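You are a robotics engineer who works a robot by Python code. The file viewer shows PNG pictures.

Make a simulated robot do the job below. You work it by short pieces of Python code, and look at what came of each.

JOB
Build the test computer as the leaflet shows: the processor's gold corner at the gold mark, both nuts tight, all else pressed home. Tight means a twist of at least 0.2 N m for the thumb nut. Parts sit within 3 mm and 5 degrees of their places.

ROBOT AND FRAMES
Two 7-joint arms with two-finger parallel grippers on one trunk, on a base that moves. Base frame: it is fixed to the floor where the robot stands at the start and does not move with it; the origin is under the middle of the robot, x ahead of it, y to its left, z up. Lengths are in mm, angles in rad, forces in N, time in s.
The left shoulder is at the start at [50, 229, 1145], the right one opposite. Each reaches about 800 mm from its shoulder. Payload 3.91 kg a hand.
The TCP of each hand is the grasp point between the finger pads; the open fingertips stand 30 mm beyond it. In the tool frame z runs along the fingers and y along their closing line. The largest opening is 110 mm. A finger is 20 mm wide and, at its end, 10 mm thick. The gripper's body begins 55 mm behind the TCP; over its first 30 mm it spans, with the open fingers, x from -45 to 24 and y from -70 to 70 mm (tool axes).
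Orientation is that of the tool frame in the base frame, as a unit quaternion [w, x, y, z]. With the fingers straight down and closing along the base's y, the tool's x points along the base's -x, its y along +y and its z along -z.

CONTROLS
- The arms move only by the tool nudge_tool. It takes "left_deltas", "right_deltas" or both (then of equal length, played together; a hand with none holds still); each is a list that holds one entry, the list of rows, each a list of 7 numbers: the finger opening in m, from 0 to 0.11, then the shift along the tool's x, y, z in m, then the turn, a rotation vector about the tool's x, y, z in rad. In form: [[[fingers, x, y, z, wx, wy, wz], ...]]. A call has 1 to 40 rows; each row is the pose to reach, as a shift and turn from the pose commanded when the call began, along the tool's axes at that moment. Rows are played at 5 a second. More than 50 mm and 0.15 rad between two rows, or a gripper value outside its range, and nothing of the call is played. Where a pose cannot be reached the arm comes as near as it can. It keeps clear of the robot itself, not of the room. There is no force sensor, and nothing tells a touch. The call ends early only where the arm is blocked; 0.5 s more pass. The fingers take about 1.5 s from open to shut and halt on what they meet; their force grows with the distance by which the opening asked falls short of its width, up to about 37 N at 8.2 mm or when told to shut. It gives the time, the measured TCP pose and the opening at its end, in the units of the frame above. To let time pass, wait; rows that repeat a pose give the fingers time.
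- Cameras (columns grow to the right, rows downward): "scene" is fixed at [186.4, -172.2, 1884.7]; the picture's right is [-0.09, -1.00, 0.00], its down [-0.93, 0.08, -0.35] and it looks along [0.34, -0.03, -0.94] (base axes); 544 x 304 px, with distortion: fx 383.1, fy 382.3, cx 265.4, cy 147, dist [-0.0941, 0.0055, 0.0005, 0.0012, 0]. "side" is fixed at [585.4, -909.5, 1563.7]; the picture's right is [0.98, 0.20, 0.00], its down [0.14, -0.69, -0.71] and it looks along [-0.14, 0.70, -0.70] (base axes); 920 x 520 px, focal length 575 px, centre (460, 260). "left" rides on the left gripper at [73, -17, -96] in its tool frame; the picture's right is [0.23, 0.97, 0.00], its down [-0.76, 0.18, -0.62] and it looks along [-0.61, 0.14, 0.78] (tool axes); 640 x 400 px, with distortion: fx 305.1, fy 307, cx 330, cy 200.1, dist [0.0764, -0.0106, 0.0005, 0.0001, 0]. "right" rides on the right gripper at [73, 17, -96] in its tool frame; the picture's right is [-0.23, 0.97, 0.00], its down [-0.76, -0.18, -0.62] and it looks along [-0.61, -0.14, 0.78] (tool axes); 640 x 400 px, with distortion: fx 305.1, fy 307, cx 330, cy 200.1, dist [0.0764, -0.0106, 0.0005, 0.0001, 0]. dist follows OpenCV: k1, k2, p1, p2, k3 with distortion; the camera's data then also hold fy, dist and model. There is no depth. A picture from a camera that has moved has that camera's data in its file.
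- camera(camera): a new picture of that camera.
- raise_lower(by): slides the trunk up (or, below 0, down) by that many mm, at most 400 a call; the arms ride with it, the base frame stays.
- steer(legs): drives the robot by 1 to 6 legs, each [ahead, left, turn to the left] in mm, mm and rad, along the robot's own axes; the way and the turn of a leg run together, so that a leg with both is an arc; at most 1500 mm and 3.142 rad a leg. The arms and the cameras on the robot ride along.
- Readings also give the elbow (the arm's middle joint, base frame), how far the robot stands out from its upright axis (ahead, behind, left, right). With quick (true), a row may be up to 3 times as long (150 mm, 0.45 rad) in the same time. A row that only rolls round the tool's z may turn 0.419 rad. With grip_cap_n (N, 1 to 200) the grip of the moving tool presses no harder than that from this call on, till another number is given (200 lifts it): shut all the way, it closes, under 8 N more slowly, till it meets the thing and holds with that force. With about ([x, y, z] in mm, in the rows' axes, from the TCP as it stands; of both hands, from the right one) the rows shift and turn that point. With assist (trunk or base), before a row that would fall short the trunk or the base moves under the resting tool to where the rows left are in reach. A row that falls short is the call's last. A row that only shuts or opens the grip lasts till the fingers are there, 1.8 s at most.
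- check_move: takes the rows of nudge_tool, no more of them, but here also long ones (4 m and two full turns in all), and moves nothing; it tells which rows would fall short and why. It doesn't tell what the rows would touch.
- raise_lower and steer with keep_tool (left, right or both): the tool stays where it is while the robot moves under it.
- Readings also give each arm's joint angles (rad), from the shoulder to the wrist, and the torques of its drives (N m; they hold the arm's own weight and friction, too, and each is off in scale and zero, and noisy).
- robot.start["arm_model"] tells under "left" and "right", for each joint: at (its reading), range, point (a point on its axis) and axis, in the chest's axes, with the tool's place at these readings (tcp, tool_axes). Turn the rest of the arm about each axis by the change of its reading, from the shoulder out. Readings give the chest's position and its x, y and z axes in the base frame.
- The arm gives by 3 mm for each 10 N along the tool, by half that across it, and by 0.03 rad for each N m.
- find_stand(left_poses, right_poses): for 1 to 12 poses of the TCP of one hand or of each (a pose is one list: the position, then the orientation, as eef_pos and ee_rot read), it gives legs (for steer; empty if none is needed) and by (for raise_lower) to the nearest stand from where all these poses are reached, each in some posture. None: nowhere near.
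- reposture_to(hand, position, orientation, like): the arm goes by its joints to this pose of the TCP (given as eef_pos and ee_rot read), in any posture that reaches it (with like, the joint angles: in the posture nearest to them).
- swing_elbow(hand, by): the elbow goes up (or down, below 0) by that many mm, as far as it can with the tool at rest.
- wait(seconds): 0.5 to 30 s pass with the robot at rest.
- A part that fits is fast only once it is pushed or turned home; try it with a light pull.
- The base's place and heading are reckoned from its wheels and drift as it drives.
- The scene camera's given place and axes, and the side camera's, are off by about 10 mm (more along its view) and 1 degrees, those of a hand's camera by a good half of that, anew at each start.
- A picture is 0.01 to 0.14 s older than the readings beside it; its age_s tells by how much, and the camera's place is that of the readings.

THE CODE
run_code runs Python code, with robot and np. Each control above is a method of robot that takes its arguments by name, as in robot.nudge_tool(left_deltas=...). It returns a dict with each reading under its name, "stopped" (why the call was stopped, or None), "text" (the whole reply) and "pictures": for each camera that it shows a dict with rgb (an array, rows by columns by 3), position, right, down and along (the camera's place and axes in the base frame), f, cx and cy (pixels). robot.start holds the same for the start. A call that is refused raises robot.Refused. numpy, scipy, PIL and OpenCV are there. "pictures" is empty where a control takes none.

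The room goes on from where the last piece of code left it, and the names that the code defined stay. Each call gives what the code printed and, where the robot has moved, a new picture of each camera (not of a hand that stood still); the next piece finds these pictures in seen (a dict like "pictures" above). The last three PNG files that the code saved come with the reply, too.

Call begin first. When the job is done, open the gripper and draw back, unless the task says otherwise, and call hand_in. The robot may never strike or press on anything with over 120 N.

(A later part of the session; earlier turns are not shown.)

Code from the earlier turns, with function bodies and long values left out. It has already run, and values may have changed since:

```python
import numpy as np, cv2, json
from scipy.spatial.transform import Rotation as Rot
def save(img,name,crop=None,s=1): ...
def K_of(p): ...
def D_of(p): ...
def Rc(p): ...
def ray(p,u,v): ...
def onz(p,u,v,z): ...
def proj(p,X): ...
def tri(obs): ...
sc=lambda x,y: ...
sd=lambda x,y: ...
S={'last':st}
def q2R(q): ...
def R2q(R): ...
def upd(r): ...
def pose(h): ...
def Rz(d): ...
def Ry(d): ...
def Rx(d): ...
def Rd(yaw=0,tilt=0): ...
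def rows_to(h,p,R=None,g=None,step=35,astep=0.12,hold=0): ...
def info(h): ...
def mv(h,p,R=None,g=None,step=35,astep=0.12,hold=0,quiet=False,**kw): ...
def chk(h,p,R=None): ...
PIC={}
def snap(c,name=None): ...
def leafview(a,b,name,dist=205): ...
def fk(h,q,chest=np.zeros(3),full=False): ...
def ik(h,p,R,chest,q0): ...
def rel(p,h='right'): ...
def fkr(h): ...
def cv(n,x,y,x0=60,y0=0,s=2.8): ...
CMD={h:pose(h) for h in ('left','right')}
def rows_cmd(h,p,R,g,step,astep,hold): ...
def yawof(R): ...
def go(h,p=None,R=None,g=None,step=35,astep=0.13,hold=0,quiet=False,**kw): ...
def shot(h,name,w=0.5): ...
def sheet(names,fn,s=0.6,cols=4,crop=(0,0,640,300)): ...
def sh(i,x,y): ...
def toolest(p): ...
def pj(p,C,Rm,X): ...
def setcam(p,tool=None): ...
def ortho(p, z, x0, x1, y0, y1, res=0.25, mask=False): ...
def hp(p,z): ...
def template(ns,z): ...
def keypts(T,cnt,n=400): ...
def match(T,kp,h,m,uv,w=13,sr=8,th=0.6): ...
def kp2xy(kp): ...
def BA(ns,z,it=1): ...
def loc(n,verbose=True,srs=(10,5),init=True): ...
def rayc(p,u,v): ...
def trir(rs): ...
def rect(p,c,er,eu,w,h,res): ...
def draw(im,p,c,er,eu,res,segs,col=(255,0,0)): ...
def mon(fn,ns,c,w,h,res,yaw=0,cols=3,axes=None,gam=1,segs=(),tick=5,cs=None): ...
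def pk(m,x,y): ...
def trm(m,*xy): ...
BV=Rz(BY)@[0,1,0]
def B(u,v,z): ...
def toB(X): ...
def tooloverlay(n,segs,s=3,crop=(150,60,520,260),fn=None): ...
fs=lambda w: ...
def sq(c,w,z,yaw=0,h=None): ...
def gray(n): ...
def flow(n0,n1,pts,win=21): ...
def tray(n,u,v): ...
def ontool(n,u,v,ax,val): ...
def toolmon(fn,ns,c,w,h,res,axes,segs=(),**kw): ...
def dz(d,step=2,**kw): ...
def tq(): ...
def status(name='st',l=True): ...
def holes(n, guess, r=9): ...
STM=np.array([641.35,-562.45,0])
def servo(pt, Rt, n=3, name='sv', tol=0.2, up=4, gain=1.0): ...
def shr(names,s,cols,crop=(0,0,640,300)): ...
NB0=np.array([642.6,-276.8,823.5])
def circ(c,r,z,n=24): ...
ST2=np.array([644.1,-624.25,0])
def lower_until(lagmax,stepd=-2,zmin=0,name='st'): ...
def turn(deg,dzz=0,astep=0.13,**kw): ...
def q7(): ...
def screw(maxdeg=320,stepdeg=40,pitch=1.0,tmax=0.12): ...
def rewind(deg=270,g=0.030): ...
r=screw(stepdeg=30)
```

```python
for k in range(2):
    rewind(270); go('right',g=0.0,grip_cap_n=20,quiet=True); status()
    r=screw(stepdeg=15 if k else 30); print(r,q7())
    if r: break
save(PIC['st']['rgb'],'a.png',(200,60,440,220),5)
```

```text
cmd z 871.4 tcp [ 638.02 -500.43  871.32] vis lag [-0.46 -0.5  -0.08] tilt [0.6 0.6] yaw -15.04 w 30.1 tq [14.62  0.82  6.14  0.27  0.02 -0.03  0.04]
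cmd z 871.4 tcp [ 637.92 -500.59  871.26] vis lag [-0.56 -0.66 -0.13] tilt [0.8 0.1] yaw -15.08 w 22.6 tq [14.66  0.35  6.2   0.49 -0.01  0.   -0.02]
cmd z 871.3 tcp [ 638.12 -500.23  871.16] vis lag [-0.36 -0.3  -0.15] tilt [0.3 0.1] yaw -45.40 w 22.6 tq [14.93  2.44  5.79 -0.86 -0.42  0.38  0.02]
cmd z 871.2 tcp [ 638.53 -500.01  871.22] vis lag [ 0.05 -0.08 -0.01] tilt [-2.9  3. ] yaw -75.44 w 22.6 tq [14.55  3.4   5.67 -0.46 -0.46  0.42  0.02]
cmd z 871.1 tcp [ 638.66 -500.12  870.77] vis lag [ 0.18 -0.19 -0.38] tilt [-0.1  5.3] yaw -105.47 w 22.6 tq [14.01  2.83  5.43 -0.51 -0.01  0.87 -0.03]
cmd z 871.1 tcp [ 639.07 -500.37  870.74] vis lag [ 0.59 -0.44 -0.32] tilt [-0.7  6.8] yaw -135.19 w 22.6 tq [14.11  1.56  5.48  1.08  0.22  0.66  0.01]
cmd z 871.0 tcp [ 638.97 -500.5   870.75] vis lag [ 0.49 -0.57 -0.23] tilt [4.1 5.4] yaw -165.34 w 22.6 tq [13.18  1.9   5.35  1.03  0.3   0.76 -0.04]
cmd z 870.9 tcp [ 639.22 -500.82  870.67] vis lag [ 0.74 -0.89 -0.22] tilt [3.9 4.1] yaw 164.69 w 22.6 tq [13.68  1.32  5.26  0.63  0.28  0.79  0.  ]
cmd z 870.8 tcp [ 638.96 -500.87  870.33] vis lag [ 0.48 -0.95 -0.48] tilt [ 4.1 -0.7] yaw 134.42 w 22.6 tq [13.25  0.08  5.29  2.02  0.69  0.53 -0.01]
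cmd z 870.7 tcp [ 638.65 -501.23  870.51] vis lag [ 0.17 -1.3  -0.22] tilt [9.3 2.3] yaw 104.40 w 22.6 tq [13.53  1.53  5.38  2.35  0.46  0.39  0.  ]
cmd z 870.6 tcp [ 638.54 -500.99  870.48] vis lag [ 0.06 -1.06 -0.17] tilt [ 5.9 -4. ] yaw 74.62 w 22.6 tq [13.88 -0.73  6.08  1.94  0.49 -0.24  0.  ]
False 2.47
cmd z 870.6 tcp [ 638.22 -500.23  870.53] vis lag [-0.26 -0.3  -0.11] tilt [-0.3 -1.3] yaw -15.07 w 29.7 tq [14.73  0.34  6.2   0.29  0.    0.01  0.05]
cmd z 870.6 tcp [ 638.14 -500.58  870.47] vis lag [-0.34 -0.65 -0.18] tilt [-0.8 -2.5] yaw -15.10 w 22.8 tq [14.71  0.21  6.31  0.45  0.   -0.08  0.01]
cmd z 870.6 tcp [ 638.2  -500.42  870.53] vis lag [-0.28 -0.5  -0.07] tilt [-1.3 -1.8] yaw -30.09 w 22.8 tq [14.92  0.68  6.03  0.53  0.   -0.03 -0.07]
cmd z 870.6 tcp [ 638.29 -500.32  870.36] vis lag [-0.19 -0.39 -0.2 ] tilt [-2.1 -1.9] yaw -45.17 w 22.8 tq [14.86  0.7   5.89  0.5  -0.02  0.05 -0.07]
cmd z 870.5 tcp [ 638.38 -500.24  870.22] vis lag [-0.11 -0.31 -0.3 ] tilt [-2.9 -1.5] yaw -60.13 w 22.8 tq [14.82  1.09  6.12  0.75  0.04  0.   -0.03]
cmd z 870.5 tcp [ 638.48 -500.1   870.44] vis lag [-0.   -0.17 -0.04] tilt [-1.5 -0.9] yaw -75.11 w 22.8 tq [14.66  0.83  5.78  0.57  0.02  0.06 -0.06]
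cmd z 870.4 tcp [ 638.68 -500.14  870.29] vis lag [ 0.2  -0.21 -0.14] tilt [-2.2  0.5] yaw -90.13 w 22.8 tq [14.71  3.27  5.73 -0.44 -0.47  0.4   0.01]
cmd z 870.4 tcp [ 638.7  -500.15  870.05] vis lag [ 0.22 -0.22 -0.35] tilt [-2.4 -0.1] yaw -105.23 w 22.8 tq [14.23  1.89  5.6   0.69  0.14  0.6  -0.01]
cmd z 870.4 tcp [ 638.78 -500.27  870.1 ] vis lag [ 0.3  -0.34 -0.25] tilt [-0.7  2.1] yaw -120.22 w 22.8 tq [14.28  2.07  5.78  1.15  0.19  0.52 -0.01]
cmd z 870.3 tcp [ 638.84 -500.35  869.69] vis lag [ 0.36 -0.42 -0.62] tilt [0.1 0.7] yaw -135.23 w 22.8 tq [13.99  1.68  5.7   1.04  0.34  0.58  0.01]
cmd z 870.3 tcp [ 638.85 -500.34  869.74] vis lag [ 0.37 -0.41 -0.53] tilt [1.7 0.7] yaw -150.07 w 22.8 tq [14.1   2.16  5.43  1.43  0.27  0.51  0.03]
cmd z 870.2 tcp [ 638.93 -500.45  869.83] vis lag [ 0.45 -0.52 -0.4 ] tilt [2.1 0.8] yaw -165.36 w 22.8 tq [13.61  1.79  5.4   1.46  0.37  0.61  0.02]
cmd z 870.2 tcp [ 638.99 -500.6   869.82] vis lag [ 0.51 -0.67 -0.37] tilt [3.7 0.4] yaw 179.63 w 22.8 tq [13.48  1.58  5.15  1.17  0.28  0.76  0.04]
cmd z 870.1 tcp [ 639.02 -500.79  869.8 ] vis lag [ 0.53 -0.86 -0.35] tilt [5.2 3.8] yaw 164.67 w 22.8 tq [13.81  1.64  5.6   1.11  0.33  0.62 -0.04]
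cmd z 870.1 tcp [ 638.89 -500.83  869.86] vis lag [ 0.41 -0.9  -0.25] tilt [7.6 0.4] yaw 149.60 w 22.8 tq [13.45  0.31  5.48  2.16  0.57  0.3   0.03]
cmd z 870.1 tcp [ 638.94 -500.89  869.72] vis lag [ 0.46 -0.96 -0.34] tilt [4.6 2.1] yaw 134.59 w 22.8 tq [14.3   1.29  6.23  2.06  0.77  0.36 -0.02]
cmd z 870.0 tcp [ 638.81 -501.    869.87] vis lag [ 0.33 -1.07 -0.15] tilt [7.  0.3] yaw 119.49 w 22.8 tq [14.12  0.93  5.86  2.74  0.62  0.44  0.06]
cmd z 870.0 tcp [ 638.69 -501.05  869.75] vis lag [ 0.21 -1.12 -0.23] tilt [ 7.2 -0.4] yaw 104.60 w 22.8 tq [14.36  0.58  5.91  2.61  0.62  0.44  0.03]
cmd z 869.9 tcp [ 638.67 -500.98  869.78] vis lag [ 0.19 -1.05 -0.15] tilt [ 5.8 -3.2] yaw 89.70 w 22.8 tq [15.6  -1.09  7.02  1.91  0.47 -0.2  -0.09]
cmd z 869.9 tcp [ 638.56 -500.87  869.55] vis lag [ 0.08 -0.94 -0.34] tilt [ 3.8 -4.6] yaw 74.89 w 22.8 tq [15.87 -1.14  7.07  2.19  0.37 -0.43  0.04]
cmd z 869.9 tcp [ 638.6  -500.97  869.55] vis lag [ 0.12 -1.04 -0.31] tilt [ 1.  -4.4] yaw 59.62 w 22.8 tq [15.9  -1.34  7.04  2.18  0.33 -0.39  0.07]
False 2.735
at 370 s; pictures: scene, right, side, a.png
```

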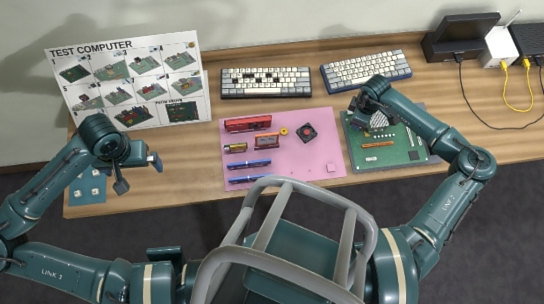

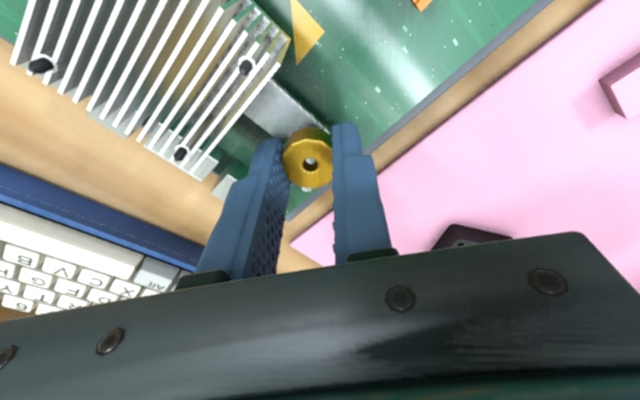

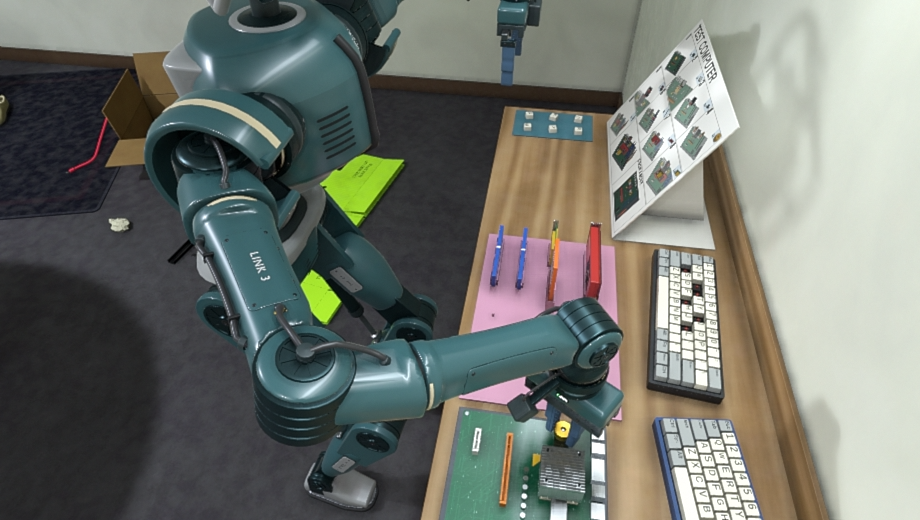

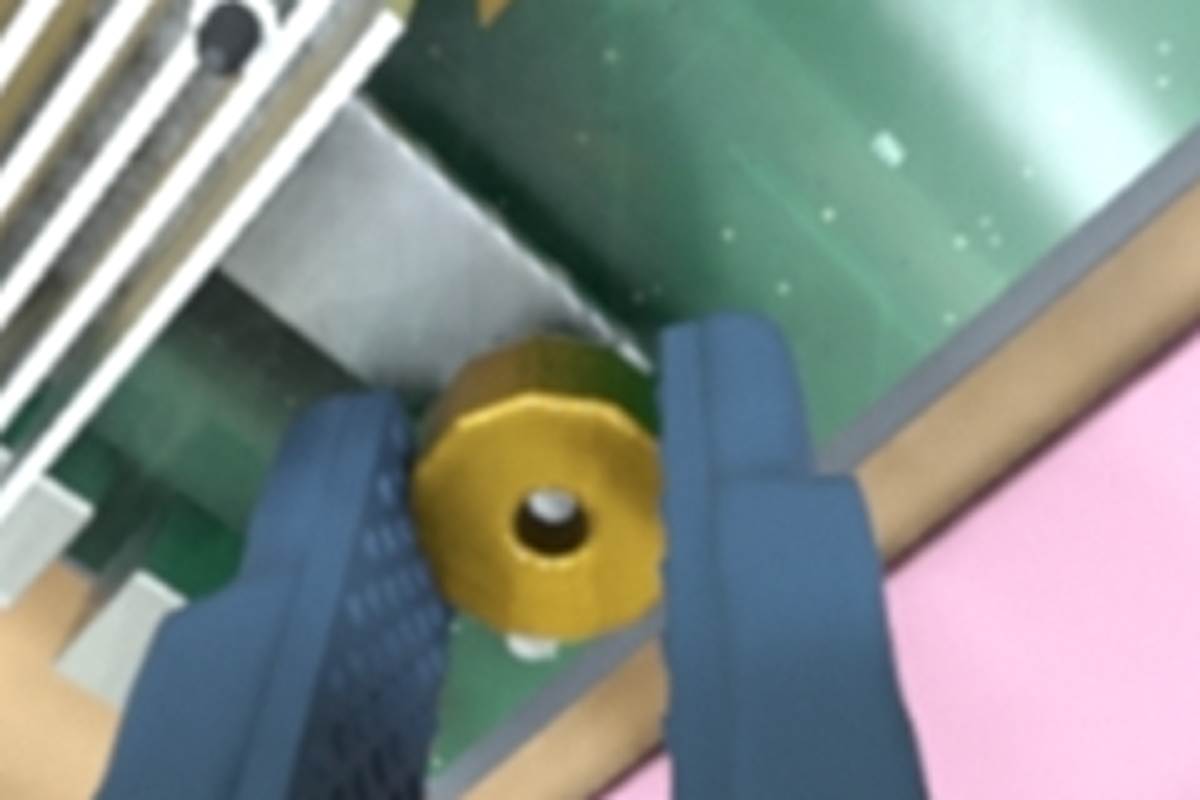

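```python
go('right',g=0.031,quiet=True); dz(50,step=10); shot('right','k1'); loc('k1')
go('right',[650,-420,950],Rd(-180),quiet=True)
go('right',[650,-300,960],Rd(-73),quiet=True)
go('right',NB0*[1,1,0]+[0.9,0.3,900],step=20); 
go('right',NB0*[1,1,0]+[0.9,0.3,866],step=10); p=shot('right','a0'); setcam(p)
zt=p['T'][0][2]-823.5; print(zt)
toolmon('a.png',['a0'],[0,0,zt],70,60,0.1,([0,1,0],[1,0,0]),segs=[circ([0,0],12.5,zt),circ([0,0],3.5,zt)],cols=1)
```

```text
k1 n 12 res 0.06 tcp [ 638.61 -500.29  920.58] -cmd [ 0.13 -0.36  0.73] rot [-1.8  2.7 -1. ]
r t381 cmd [ 643.5 -276.5  900. ] yaw -73.0 err [-1.4  0.3  1.4] fk [-1.1 -0.1  0.4] rot(mrad) [1. 2. 4.] w 30.6 stop None
r t382 cmd [ 643.5 -276.5  866. ] yaw -73.0 err [ 0.5 -0.5  0.4] fk [-0.4 -0.  -0.3] rot(mrad) [1. 4. 4.] w 30.6 stop None
42.707396478724036
at 383 s; pictures: scene, right, side, a.png
```

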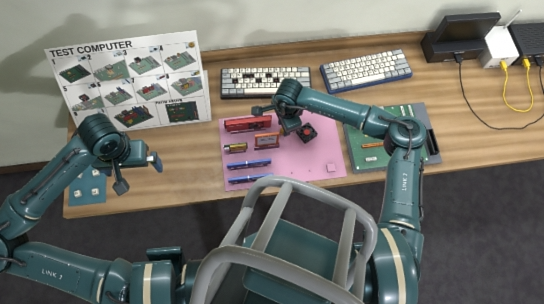

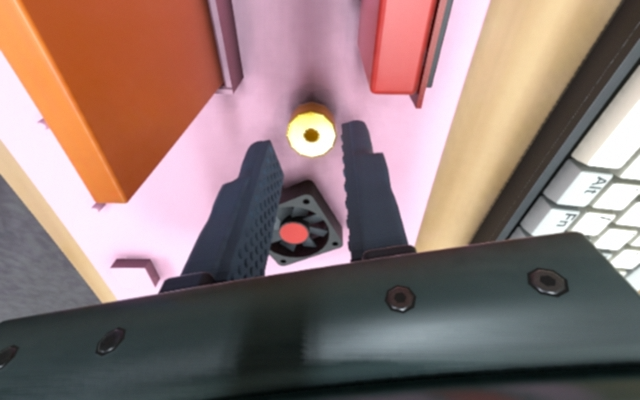

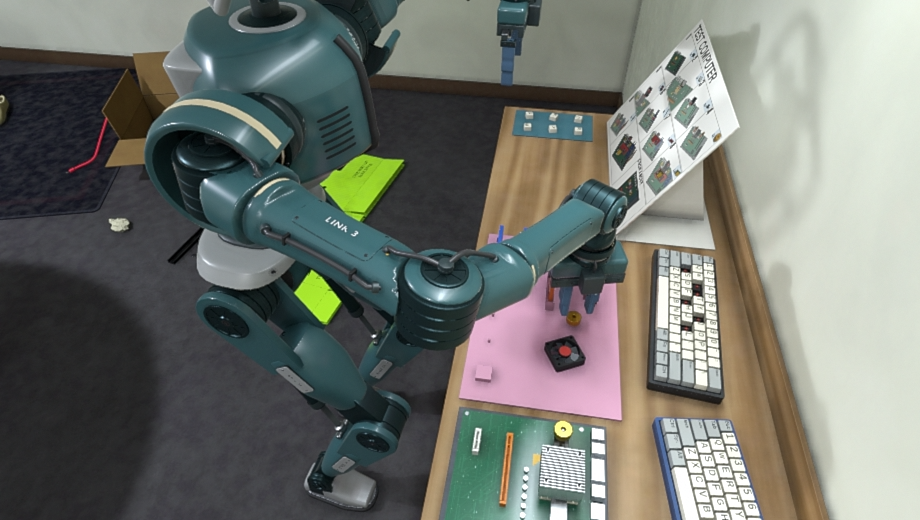

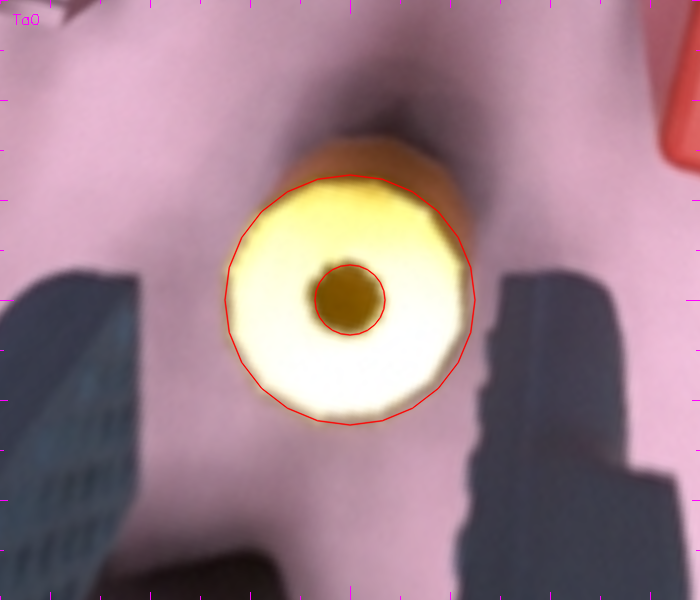

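```python
dz(-12,step=6); dz(-12,step=4); p=shot('right','a1'); setcam(p); print(p['T'][0],tq())
go('right',g=0.0,grip_cap_n=20); shot('right','a2')
assert 21<S['last']['right_gripper_width']<26
dz(30,step=6); shot('right','a3')
zt=p['T'][0][2]-823.5; print(zt)
toolmon('a.png',['a1','a2','a3'],[0,0,zt],50,50,0.1,([0,1,0],[1,0,0]),segs=[circ([0,0],12.5,zt),circ([0,0],3.5,zt)],cols=3)
go('right',CMD['right'][0]*[1,1,0]+[0,0,945],step=20,quiet=True)
go('right',[650,-450,945],quiet=True)
Rt=Rd(-15); pt=ST2-Rt@[-0.1,0.1,0]
go('right',pt+[0.2,0.4,940],Rd(-15.2)); print(S['last']['right_joint angles'])
go('right',pt+[0.2,0.4,889],step=10,quiet=True); status()
```

```text
[ 642.96 -276.38  842.08] [17.4   0.31  6.17  1.1   0.    0.01  0.01]
r t386 cmd [ 643.5 -276.5  842. ] yaw -73.0 err [-1.3  0.9  0. ] fk [0.4 0.1 0.6] rot(mrad) [4. 2. 4.] w 23.3 stop None
18.5790920016168
r t393 cmd [ 644.2 -623.9  940. ] yaw -15.2 err [-0.7  0.1  0.1] fk [-0.3 -1.8  0.1] rot(mrad) [ 3. -4.  2.] w 23.3 stop None
[1.531, 1.1, -1.562, 1.37, -1.581, 1.536, -2.606]
cmd z 889.0 tcp [ 644.3  -623.71  889.4 ] vis lag [0.12 0.21 0.4 ] tilt [2.9 2.1] yaw -15.14 w 23.3 tq [14.3   0.63  6.18  0.19  0.01  0.01 -0.03]
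at 395 s; pictures: scene, right, side, a.png
```

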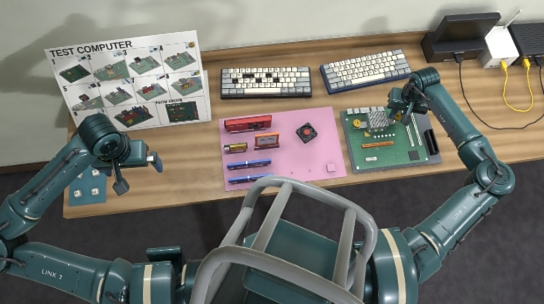

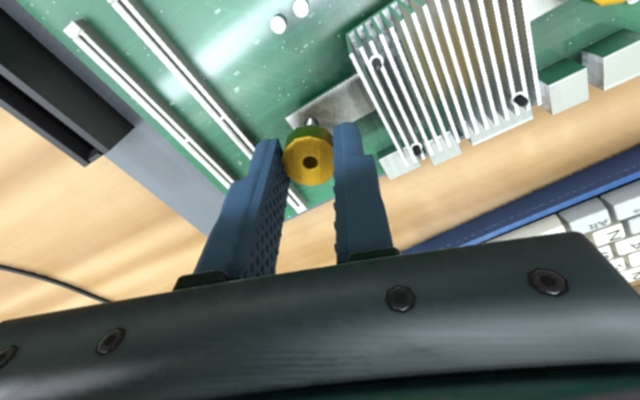

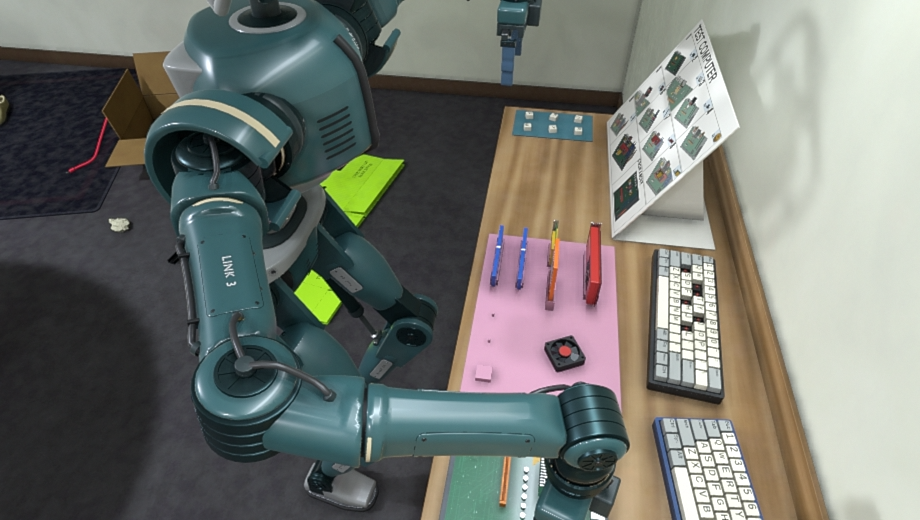

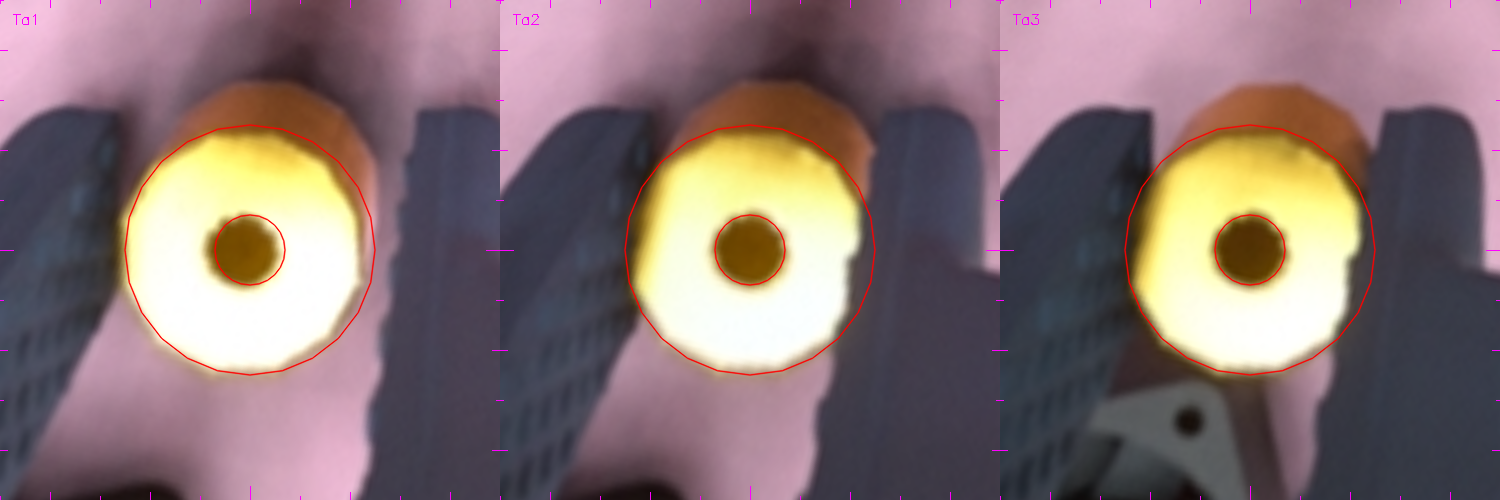

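```python
def servo(pt,Rt,n=3,name='sv',tol=0.22,up=4,rtol=5):
    for i in range(n+1):
        shot('right',name)
        if not loc(name,verbose=False): return False
        a,b=PIC[name]['T']; e=np.array(pt)-a; w=Rot.from_matrix(Rt@b.T).as_rotvec(); er=w*1000
        print(' servo err',e.round(2),er.round(1))
        rok=np.linalg.norm(er)<rtol
        if i==n or (np.linalg.norm(e[:2])<tol and abs(e[2])<1.2 and rok): return True
        assert np.linalg.norm(e)<12
        if abs(e[2])<1.2: e[2]=0
        dR=np.eye(3) if rok else Rot.from_rotvec(0.8*w).as_matrix()
        go('right',CMD['right'][0]+e+[0,0,up],dR@CMD['right'][1],step=4,quiet=True); dz(-up)
servo(ST2+[0,0,889],Rt)
lower_until(1.3,-2,868)
```

```text
servo err [-0.33 -0.42 -0.29] [-4.3  2.5  1.6]
 servo err [-0.03  0.73 -0.26] [ 1.9 -6.5  0.9]
 servo err [ 0.08 -0.4  -0.34] [-1.2  2.   1.9]
 servo err [ 0.05 -0.36 -0.55] [-3.   2.8  1.9]
cmd z 887.0 tcp [ 644.14 -623.81  887.3 ] vis lag [0.25 0.2  0.3 ] tilt [2.4 2. ] yaw -15.11 w 23.2 tq [14.06  1.25  6.13  0.36  0.03  0.02 -0.03]
cmd z 885.0 tcp [ 644.2  -624.13  885.72] vis lag [ 0.31 -0.12  0.72] tilt [1.8 1.9] yaw -15.11 w 23.2 tq [14.29  0.66  6.16  0.04  0.02 -0.02 -0.01]
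cmd z 883.0 tcp [ 644.24 -624.12  883.37] vis lag [ 0.35 -0.11  0.37] tilt [1.9 2.8] yaw -15.09 w 23.2 tq [14.04  1.34  6.05  0.44  0.02  0.01  0.02]
cmd z 881.0 tcp [ 644.17 -624.16  881.87] vis lag [ 0.28 -0.15  0.87] tilt [2.7 2.9] yaw -15.11 w 23.2 tq [14.17  1.39  6.12  0.28 -0.01  0.   -0.01]
cmd z 879.0 tcp [ 644.24 -624.19  879.52] vis lag [ 0.34 -0.18  0.52] tilt [2.3 3.3] yaw -15.09 w 23.2 tq [14.31  1.59  6.01  0.41  0.02  0.04 -0.01]
cmd z 877.0 tcp [ 644.19 -624.17  877.31] vis lag [ 0.3  -0.16  0.31] tilt [3.3 3.2] yaw -15.10 w 23.2 tq [14.4   1.49  5.96  0.38  0.02  0.   -0.02]
cmd z 875.0 tcp [ 644.19 -624.29  876.08] vis lag [ 0.3  -0.27  1.08] tilt [3.1 4.4] yaw -15.08 w 23.2 tq [14.19  1.22  6.08  0.39 -0.01  0.    0.03]
cmd z 873.0 tcp [ 644.1  -624.57  874.07] vis lag [ 0.21 -0.55  1.07] tilt [2.1 3.6] yaw -15.10 w 23.2 tq [13.95  1.25  5.99  0.9   0.21 -0.19  0.  ]
cmd z 871.0 tcp [ 643.97 -624.4   874.26] vis lag [ 0.08 -0.39  3.26] tilt [4.5 1.3] yaw -15.09 w 23.2 tq [12.44  0.67  4.89  0.47  0.13 -0.27  0.01]
at 411 s; pictures: scene, right, side
```

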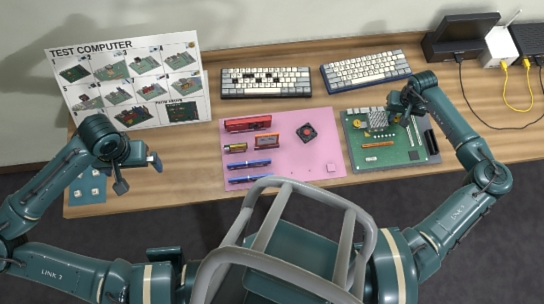

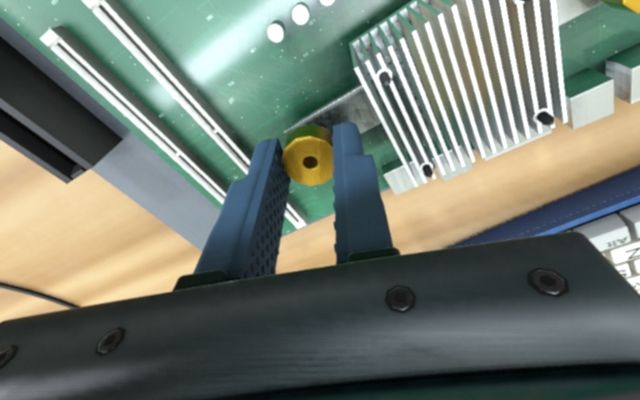

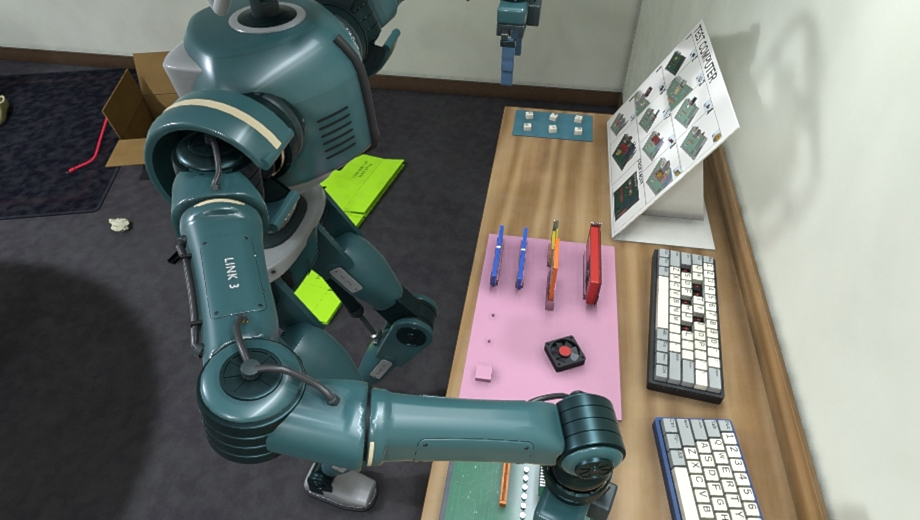

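```python
def tq7(n=3):
    v=[tq()[6]]
    for i in range(n-1): upd(robot.wait(seconds=0.5)); v.append(tq()[6])
    return np.mean(v)
def stroke(total=270,stepdeg=30,pitch=1.0,tmax=0.13):
    done=0;log=[]
    while done<total and q7()+np.radians(stepdeg)<2.9:
        turn(-stepdeg,-pitch*stepdeg/360); done+=stepdeg; t=tq()[6]
        if abs(t)>tmax*0.7: t=tq7()
        log.append(round(float(t),2))
        if abs(t)>tmax: print('turned',done,log); return True
    print('turned',done,log); return False
dz(1.2)
r=stroke(); status()
dz(1.2)
for k in range(3):
    if r: break
    rewind(270); go('right',g=0.0,grip_cap_n=20,quiet=True)
    r=stroke(); status()
save(PIC['st']['rgb'],'a.png',(200,60,440,220),5)
```

```text
turned 270 [0.04, 0.03, -0.01, 0.02, 0.04, 0.09, 0.01, 0.05, 0.02]
cmd z 871.4 tcp [ 644.14 -624.34  873.24] vis lag [ 0.25 -0.33  1.79] tilt [ 2.7 -0.7] yaw 74.96 w 22.5 tq [11.75 -0.63  4.78  1.29  0.58  0.19  0.03]
cmd z 872.6 tcp [ 644.52 -624.63  872.58] vis lag [ 0.63 -0.62 -0.07] tilt [ 5.  -0.4] yaw -14.78 w 29.6 tq [13.99  1.93  5.97  0.14  0.01 -0.02  0.06]
turned 270 [0.06, 0.01, 0.02, 0.04, 0.03, 0.08, 0.02, 0.03, 0.05]
cmd z 871.9 tcp [ 644.31 -623.75  872.  ] vis lag [0.42 0.26 0.1 ] tilt [4.2 3.9] yaw 74.92 w 22.6 tq [14.    1.53  5.84  0.25  0.05  0.06 -0.02]
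cmd z 871.9 tcp [ 644.08 -624.04  871.68] vis lag [ 0.19 -0.03 -0.22] tilt [0.9 2.9] yaw -14.74 w 29.5 tq [13.78  0.95  6.    0.13  0.03  0.    0.03]
turned 270 [-0.01, -0.09, -0.09, 0.06, 0.05, 0.07, 0.06, 0.04, 0.06]
cmd z 871.1 tcp [ 644.1  -624.35  871.06] vis lag [ 0.21 -0.34 -0.09] tilt [4.2 1.2] yaw 75.10 w 22.8 tq [15.36  0.3   6.85  1.44  0.58  0.53  0.01]
cmd z 871.1 tcp [ 644.07 -624.23  870.73] vis lag [ 0.18 -0.21 -0.42] tilt [ 4.3 -0. ] yaw -14.91 w 29.4 tq [13.65  0.65  5.8   0.07 -0.01  0.03  0.02]
turned 270 [0.01, 0.08, 0.06, 0.03, 0.02, 0.01, -0.04, 0.05, 0.05]
cmd z 870.4 tcp [ 644.22 -624.2   869.94] vis lag [ 0.33 -0.19 -0.46] tilt [ 1.5 -0.1] yaw 75.19 w 22.6 tq [13.87 -0.44  5.99  0.08  0.12 -0.04 -0.07]
at 496 s; pictures: scene, right, side, a.png
```

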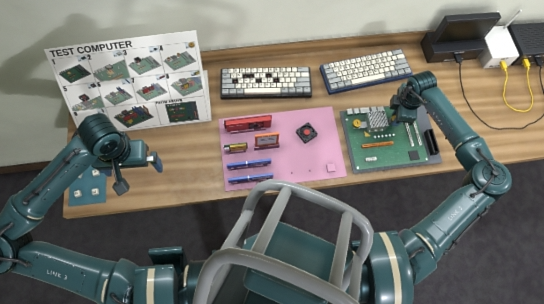

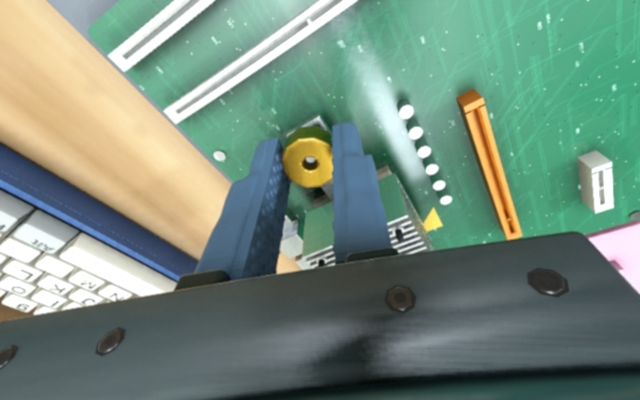

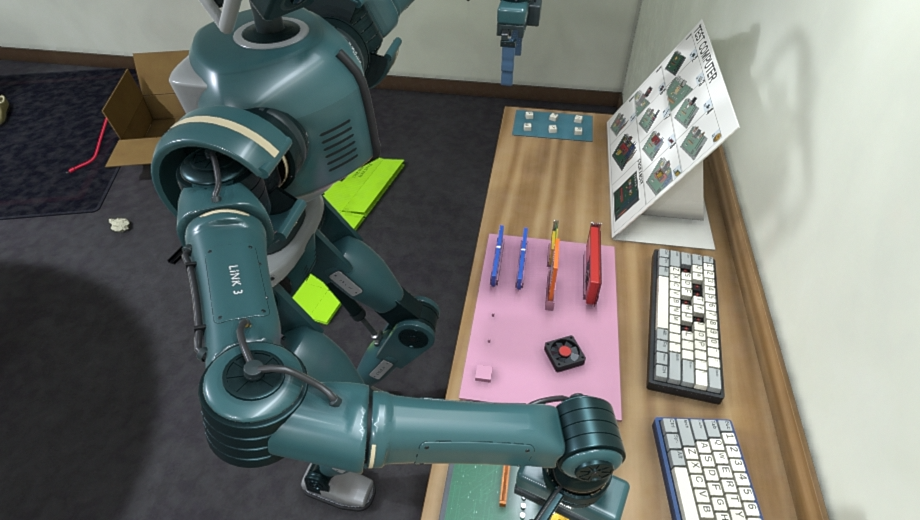

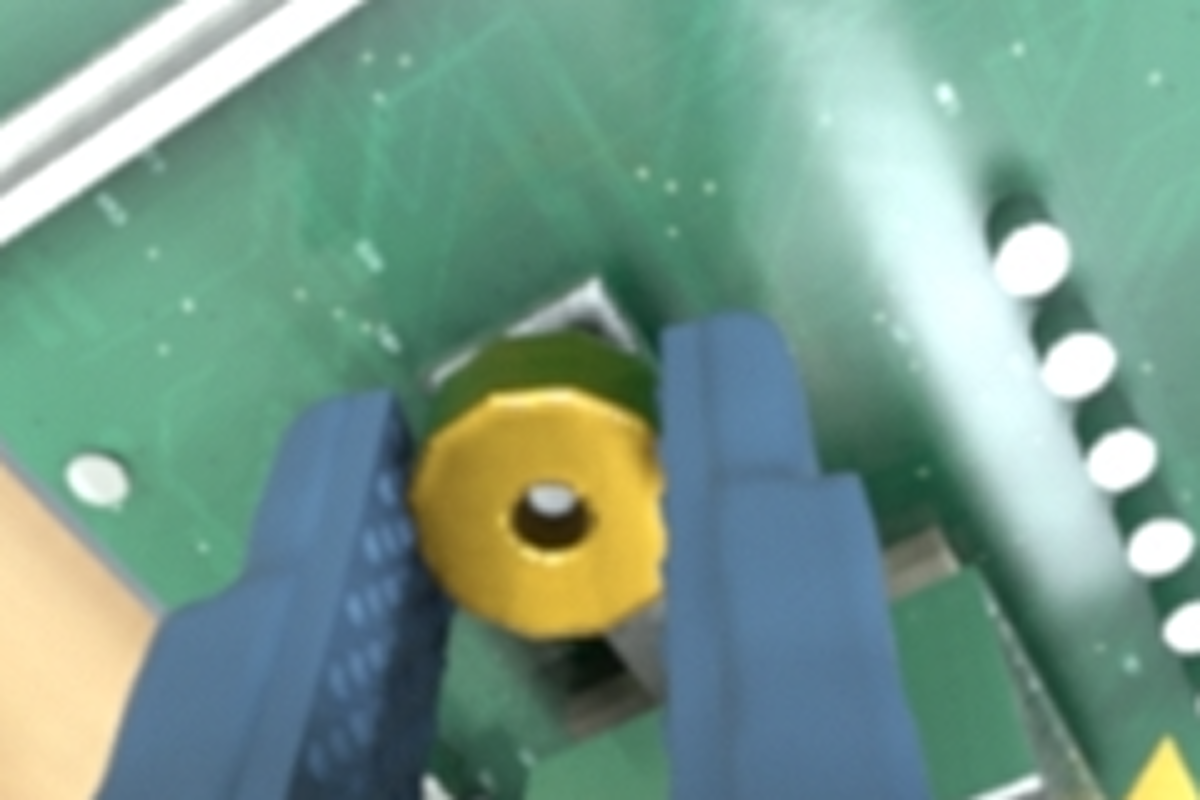

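```python
for k in range(2):
    rewind(270); go('right',g=0.0,grip_cap_n=25,quiet=True)
    r=stroke(stepdeg=15); status()
    if r: break
save(PIC['st']['rgb'],'a.png',(200,60,440,220),5)
```

```text
cmd z 870.4 tcp [ 644.23 -623.78  870.21] vis lag [ 0.34  0.23 -0.19] tilt [ 6.5 -2.5] yaw -14.78 w 29.8 tq [14.16  0.96  5.95  0.04 -0.03 -0.04  0.04]
turned 270 [0.03, 0.03, 0.02, 0.05, 0.03, 0.05, 0.04, 0.04, 0.05, 0.04, 0.0, 0.04, 0.06, 0.04, 0.05, 0.04, 0.02, 0.03]
cmd z 869.6 tcp [ 644.22 -624.16  869.47] vis lag [ 0.33 -0.15 -0.18] tilt [3.5 4.3] yaw 74.84 w 22.4 tq [16.87 -0.83  7.51  1.83  0.48 -0.28  0.07]
cmd z 869.6 tcp [ 643.78 -624.05  869.77] vis lag [-0.12 -0.04  0.12] tilt [ 6.9 -2.1] yaw -14.79 w 30.4 tq [14.17  1.18  5.82  0.04  0.02  0.04  0.03]
turned 270 [0.02, 0.05, 0.07, 0.05, 0.0, 0.05, 0.05, 0.03, 0.07, 0.05, 0.03, 0.05, 0.06, 0.08, 0.07, 0.08, 0.04, 0.07]
cmd z 868.9 tcp [ 644.16 -624.45  869.21] vis lag [ 0.27 -0.44  0.31] tilt [1.9 0.2] yaw 75.05 w 22.7 tq [16.21 -0.11  7.68  1.8   0.61 -0.18  0.04]
at 557 s; pictures: scene, side, a.png
```

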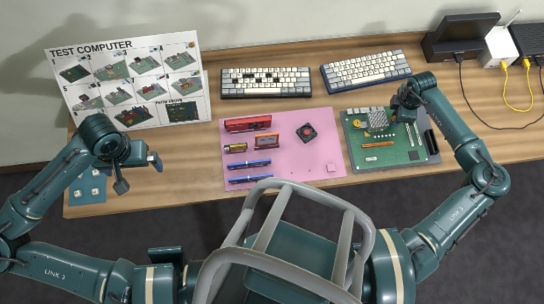

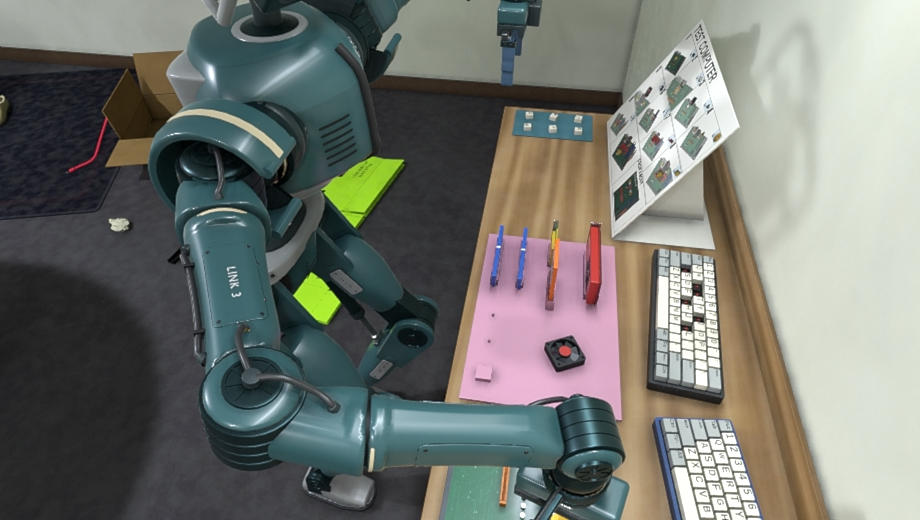

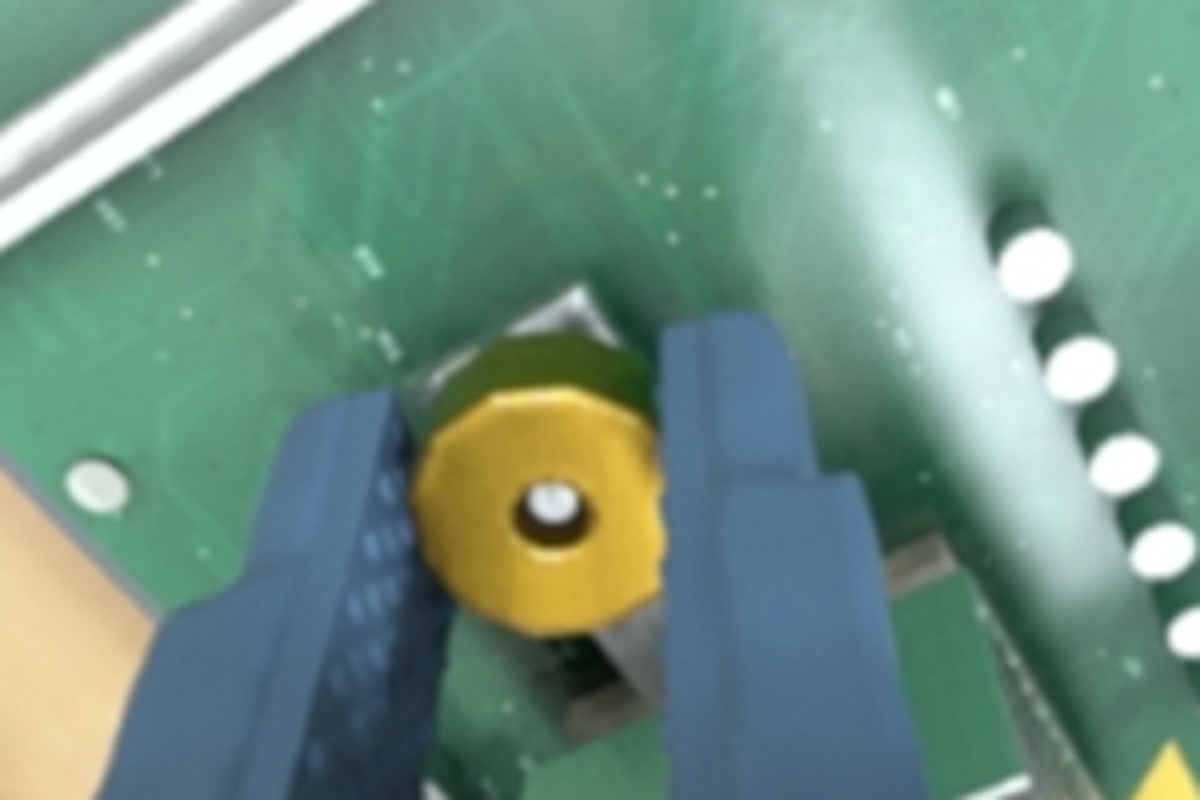

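```python
go('right',g=0.031,quiet=True); dz(50,step=10)
go('right',[620,-590,930],Rd(-150),g=0.11,quiet=True)
go('right',[600,-590,925],Rd(-20,0),quiet=True)
V=[('k2',[585,-590,905],-10,25),('k3',[585,-510,905],0,25)]
for n,p,y,t in V:
    go('right',p,Rd(y,t),quiet=True); shot('right',n); loc(n)
mon('a.png',['k2','k3'],STM+[0,0,845],170,60,0.11,axes=(-BV,[0,0,1]),cols=1)
sheet(['k2','k3'],'b.png',2.4,1,(0,0,640,260))
```

```text
k2 n 38 res 0.10 tcp [ 585.37 -590.19  906.49] -cmd [ 0.37 -0.19  1.49] rot [ 0.2  0.6 -0.9]
k3 n 42 res 0.07 tcp [ 584.81 -510.06  906.27] -cmd [-0.19 -0.06  1.27] rot [0.1 0.5 6.6]
at 571 s; pictures: scene, right, side, a.png, b.png
```

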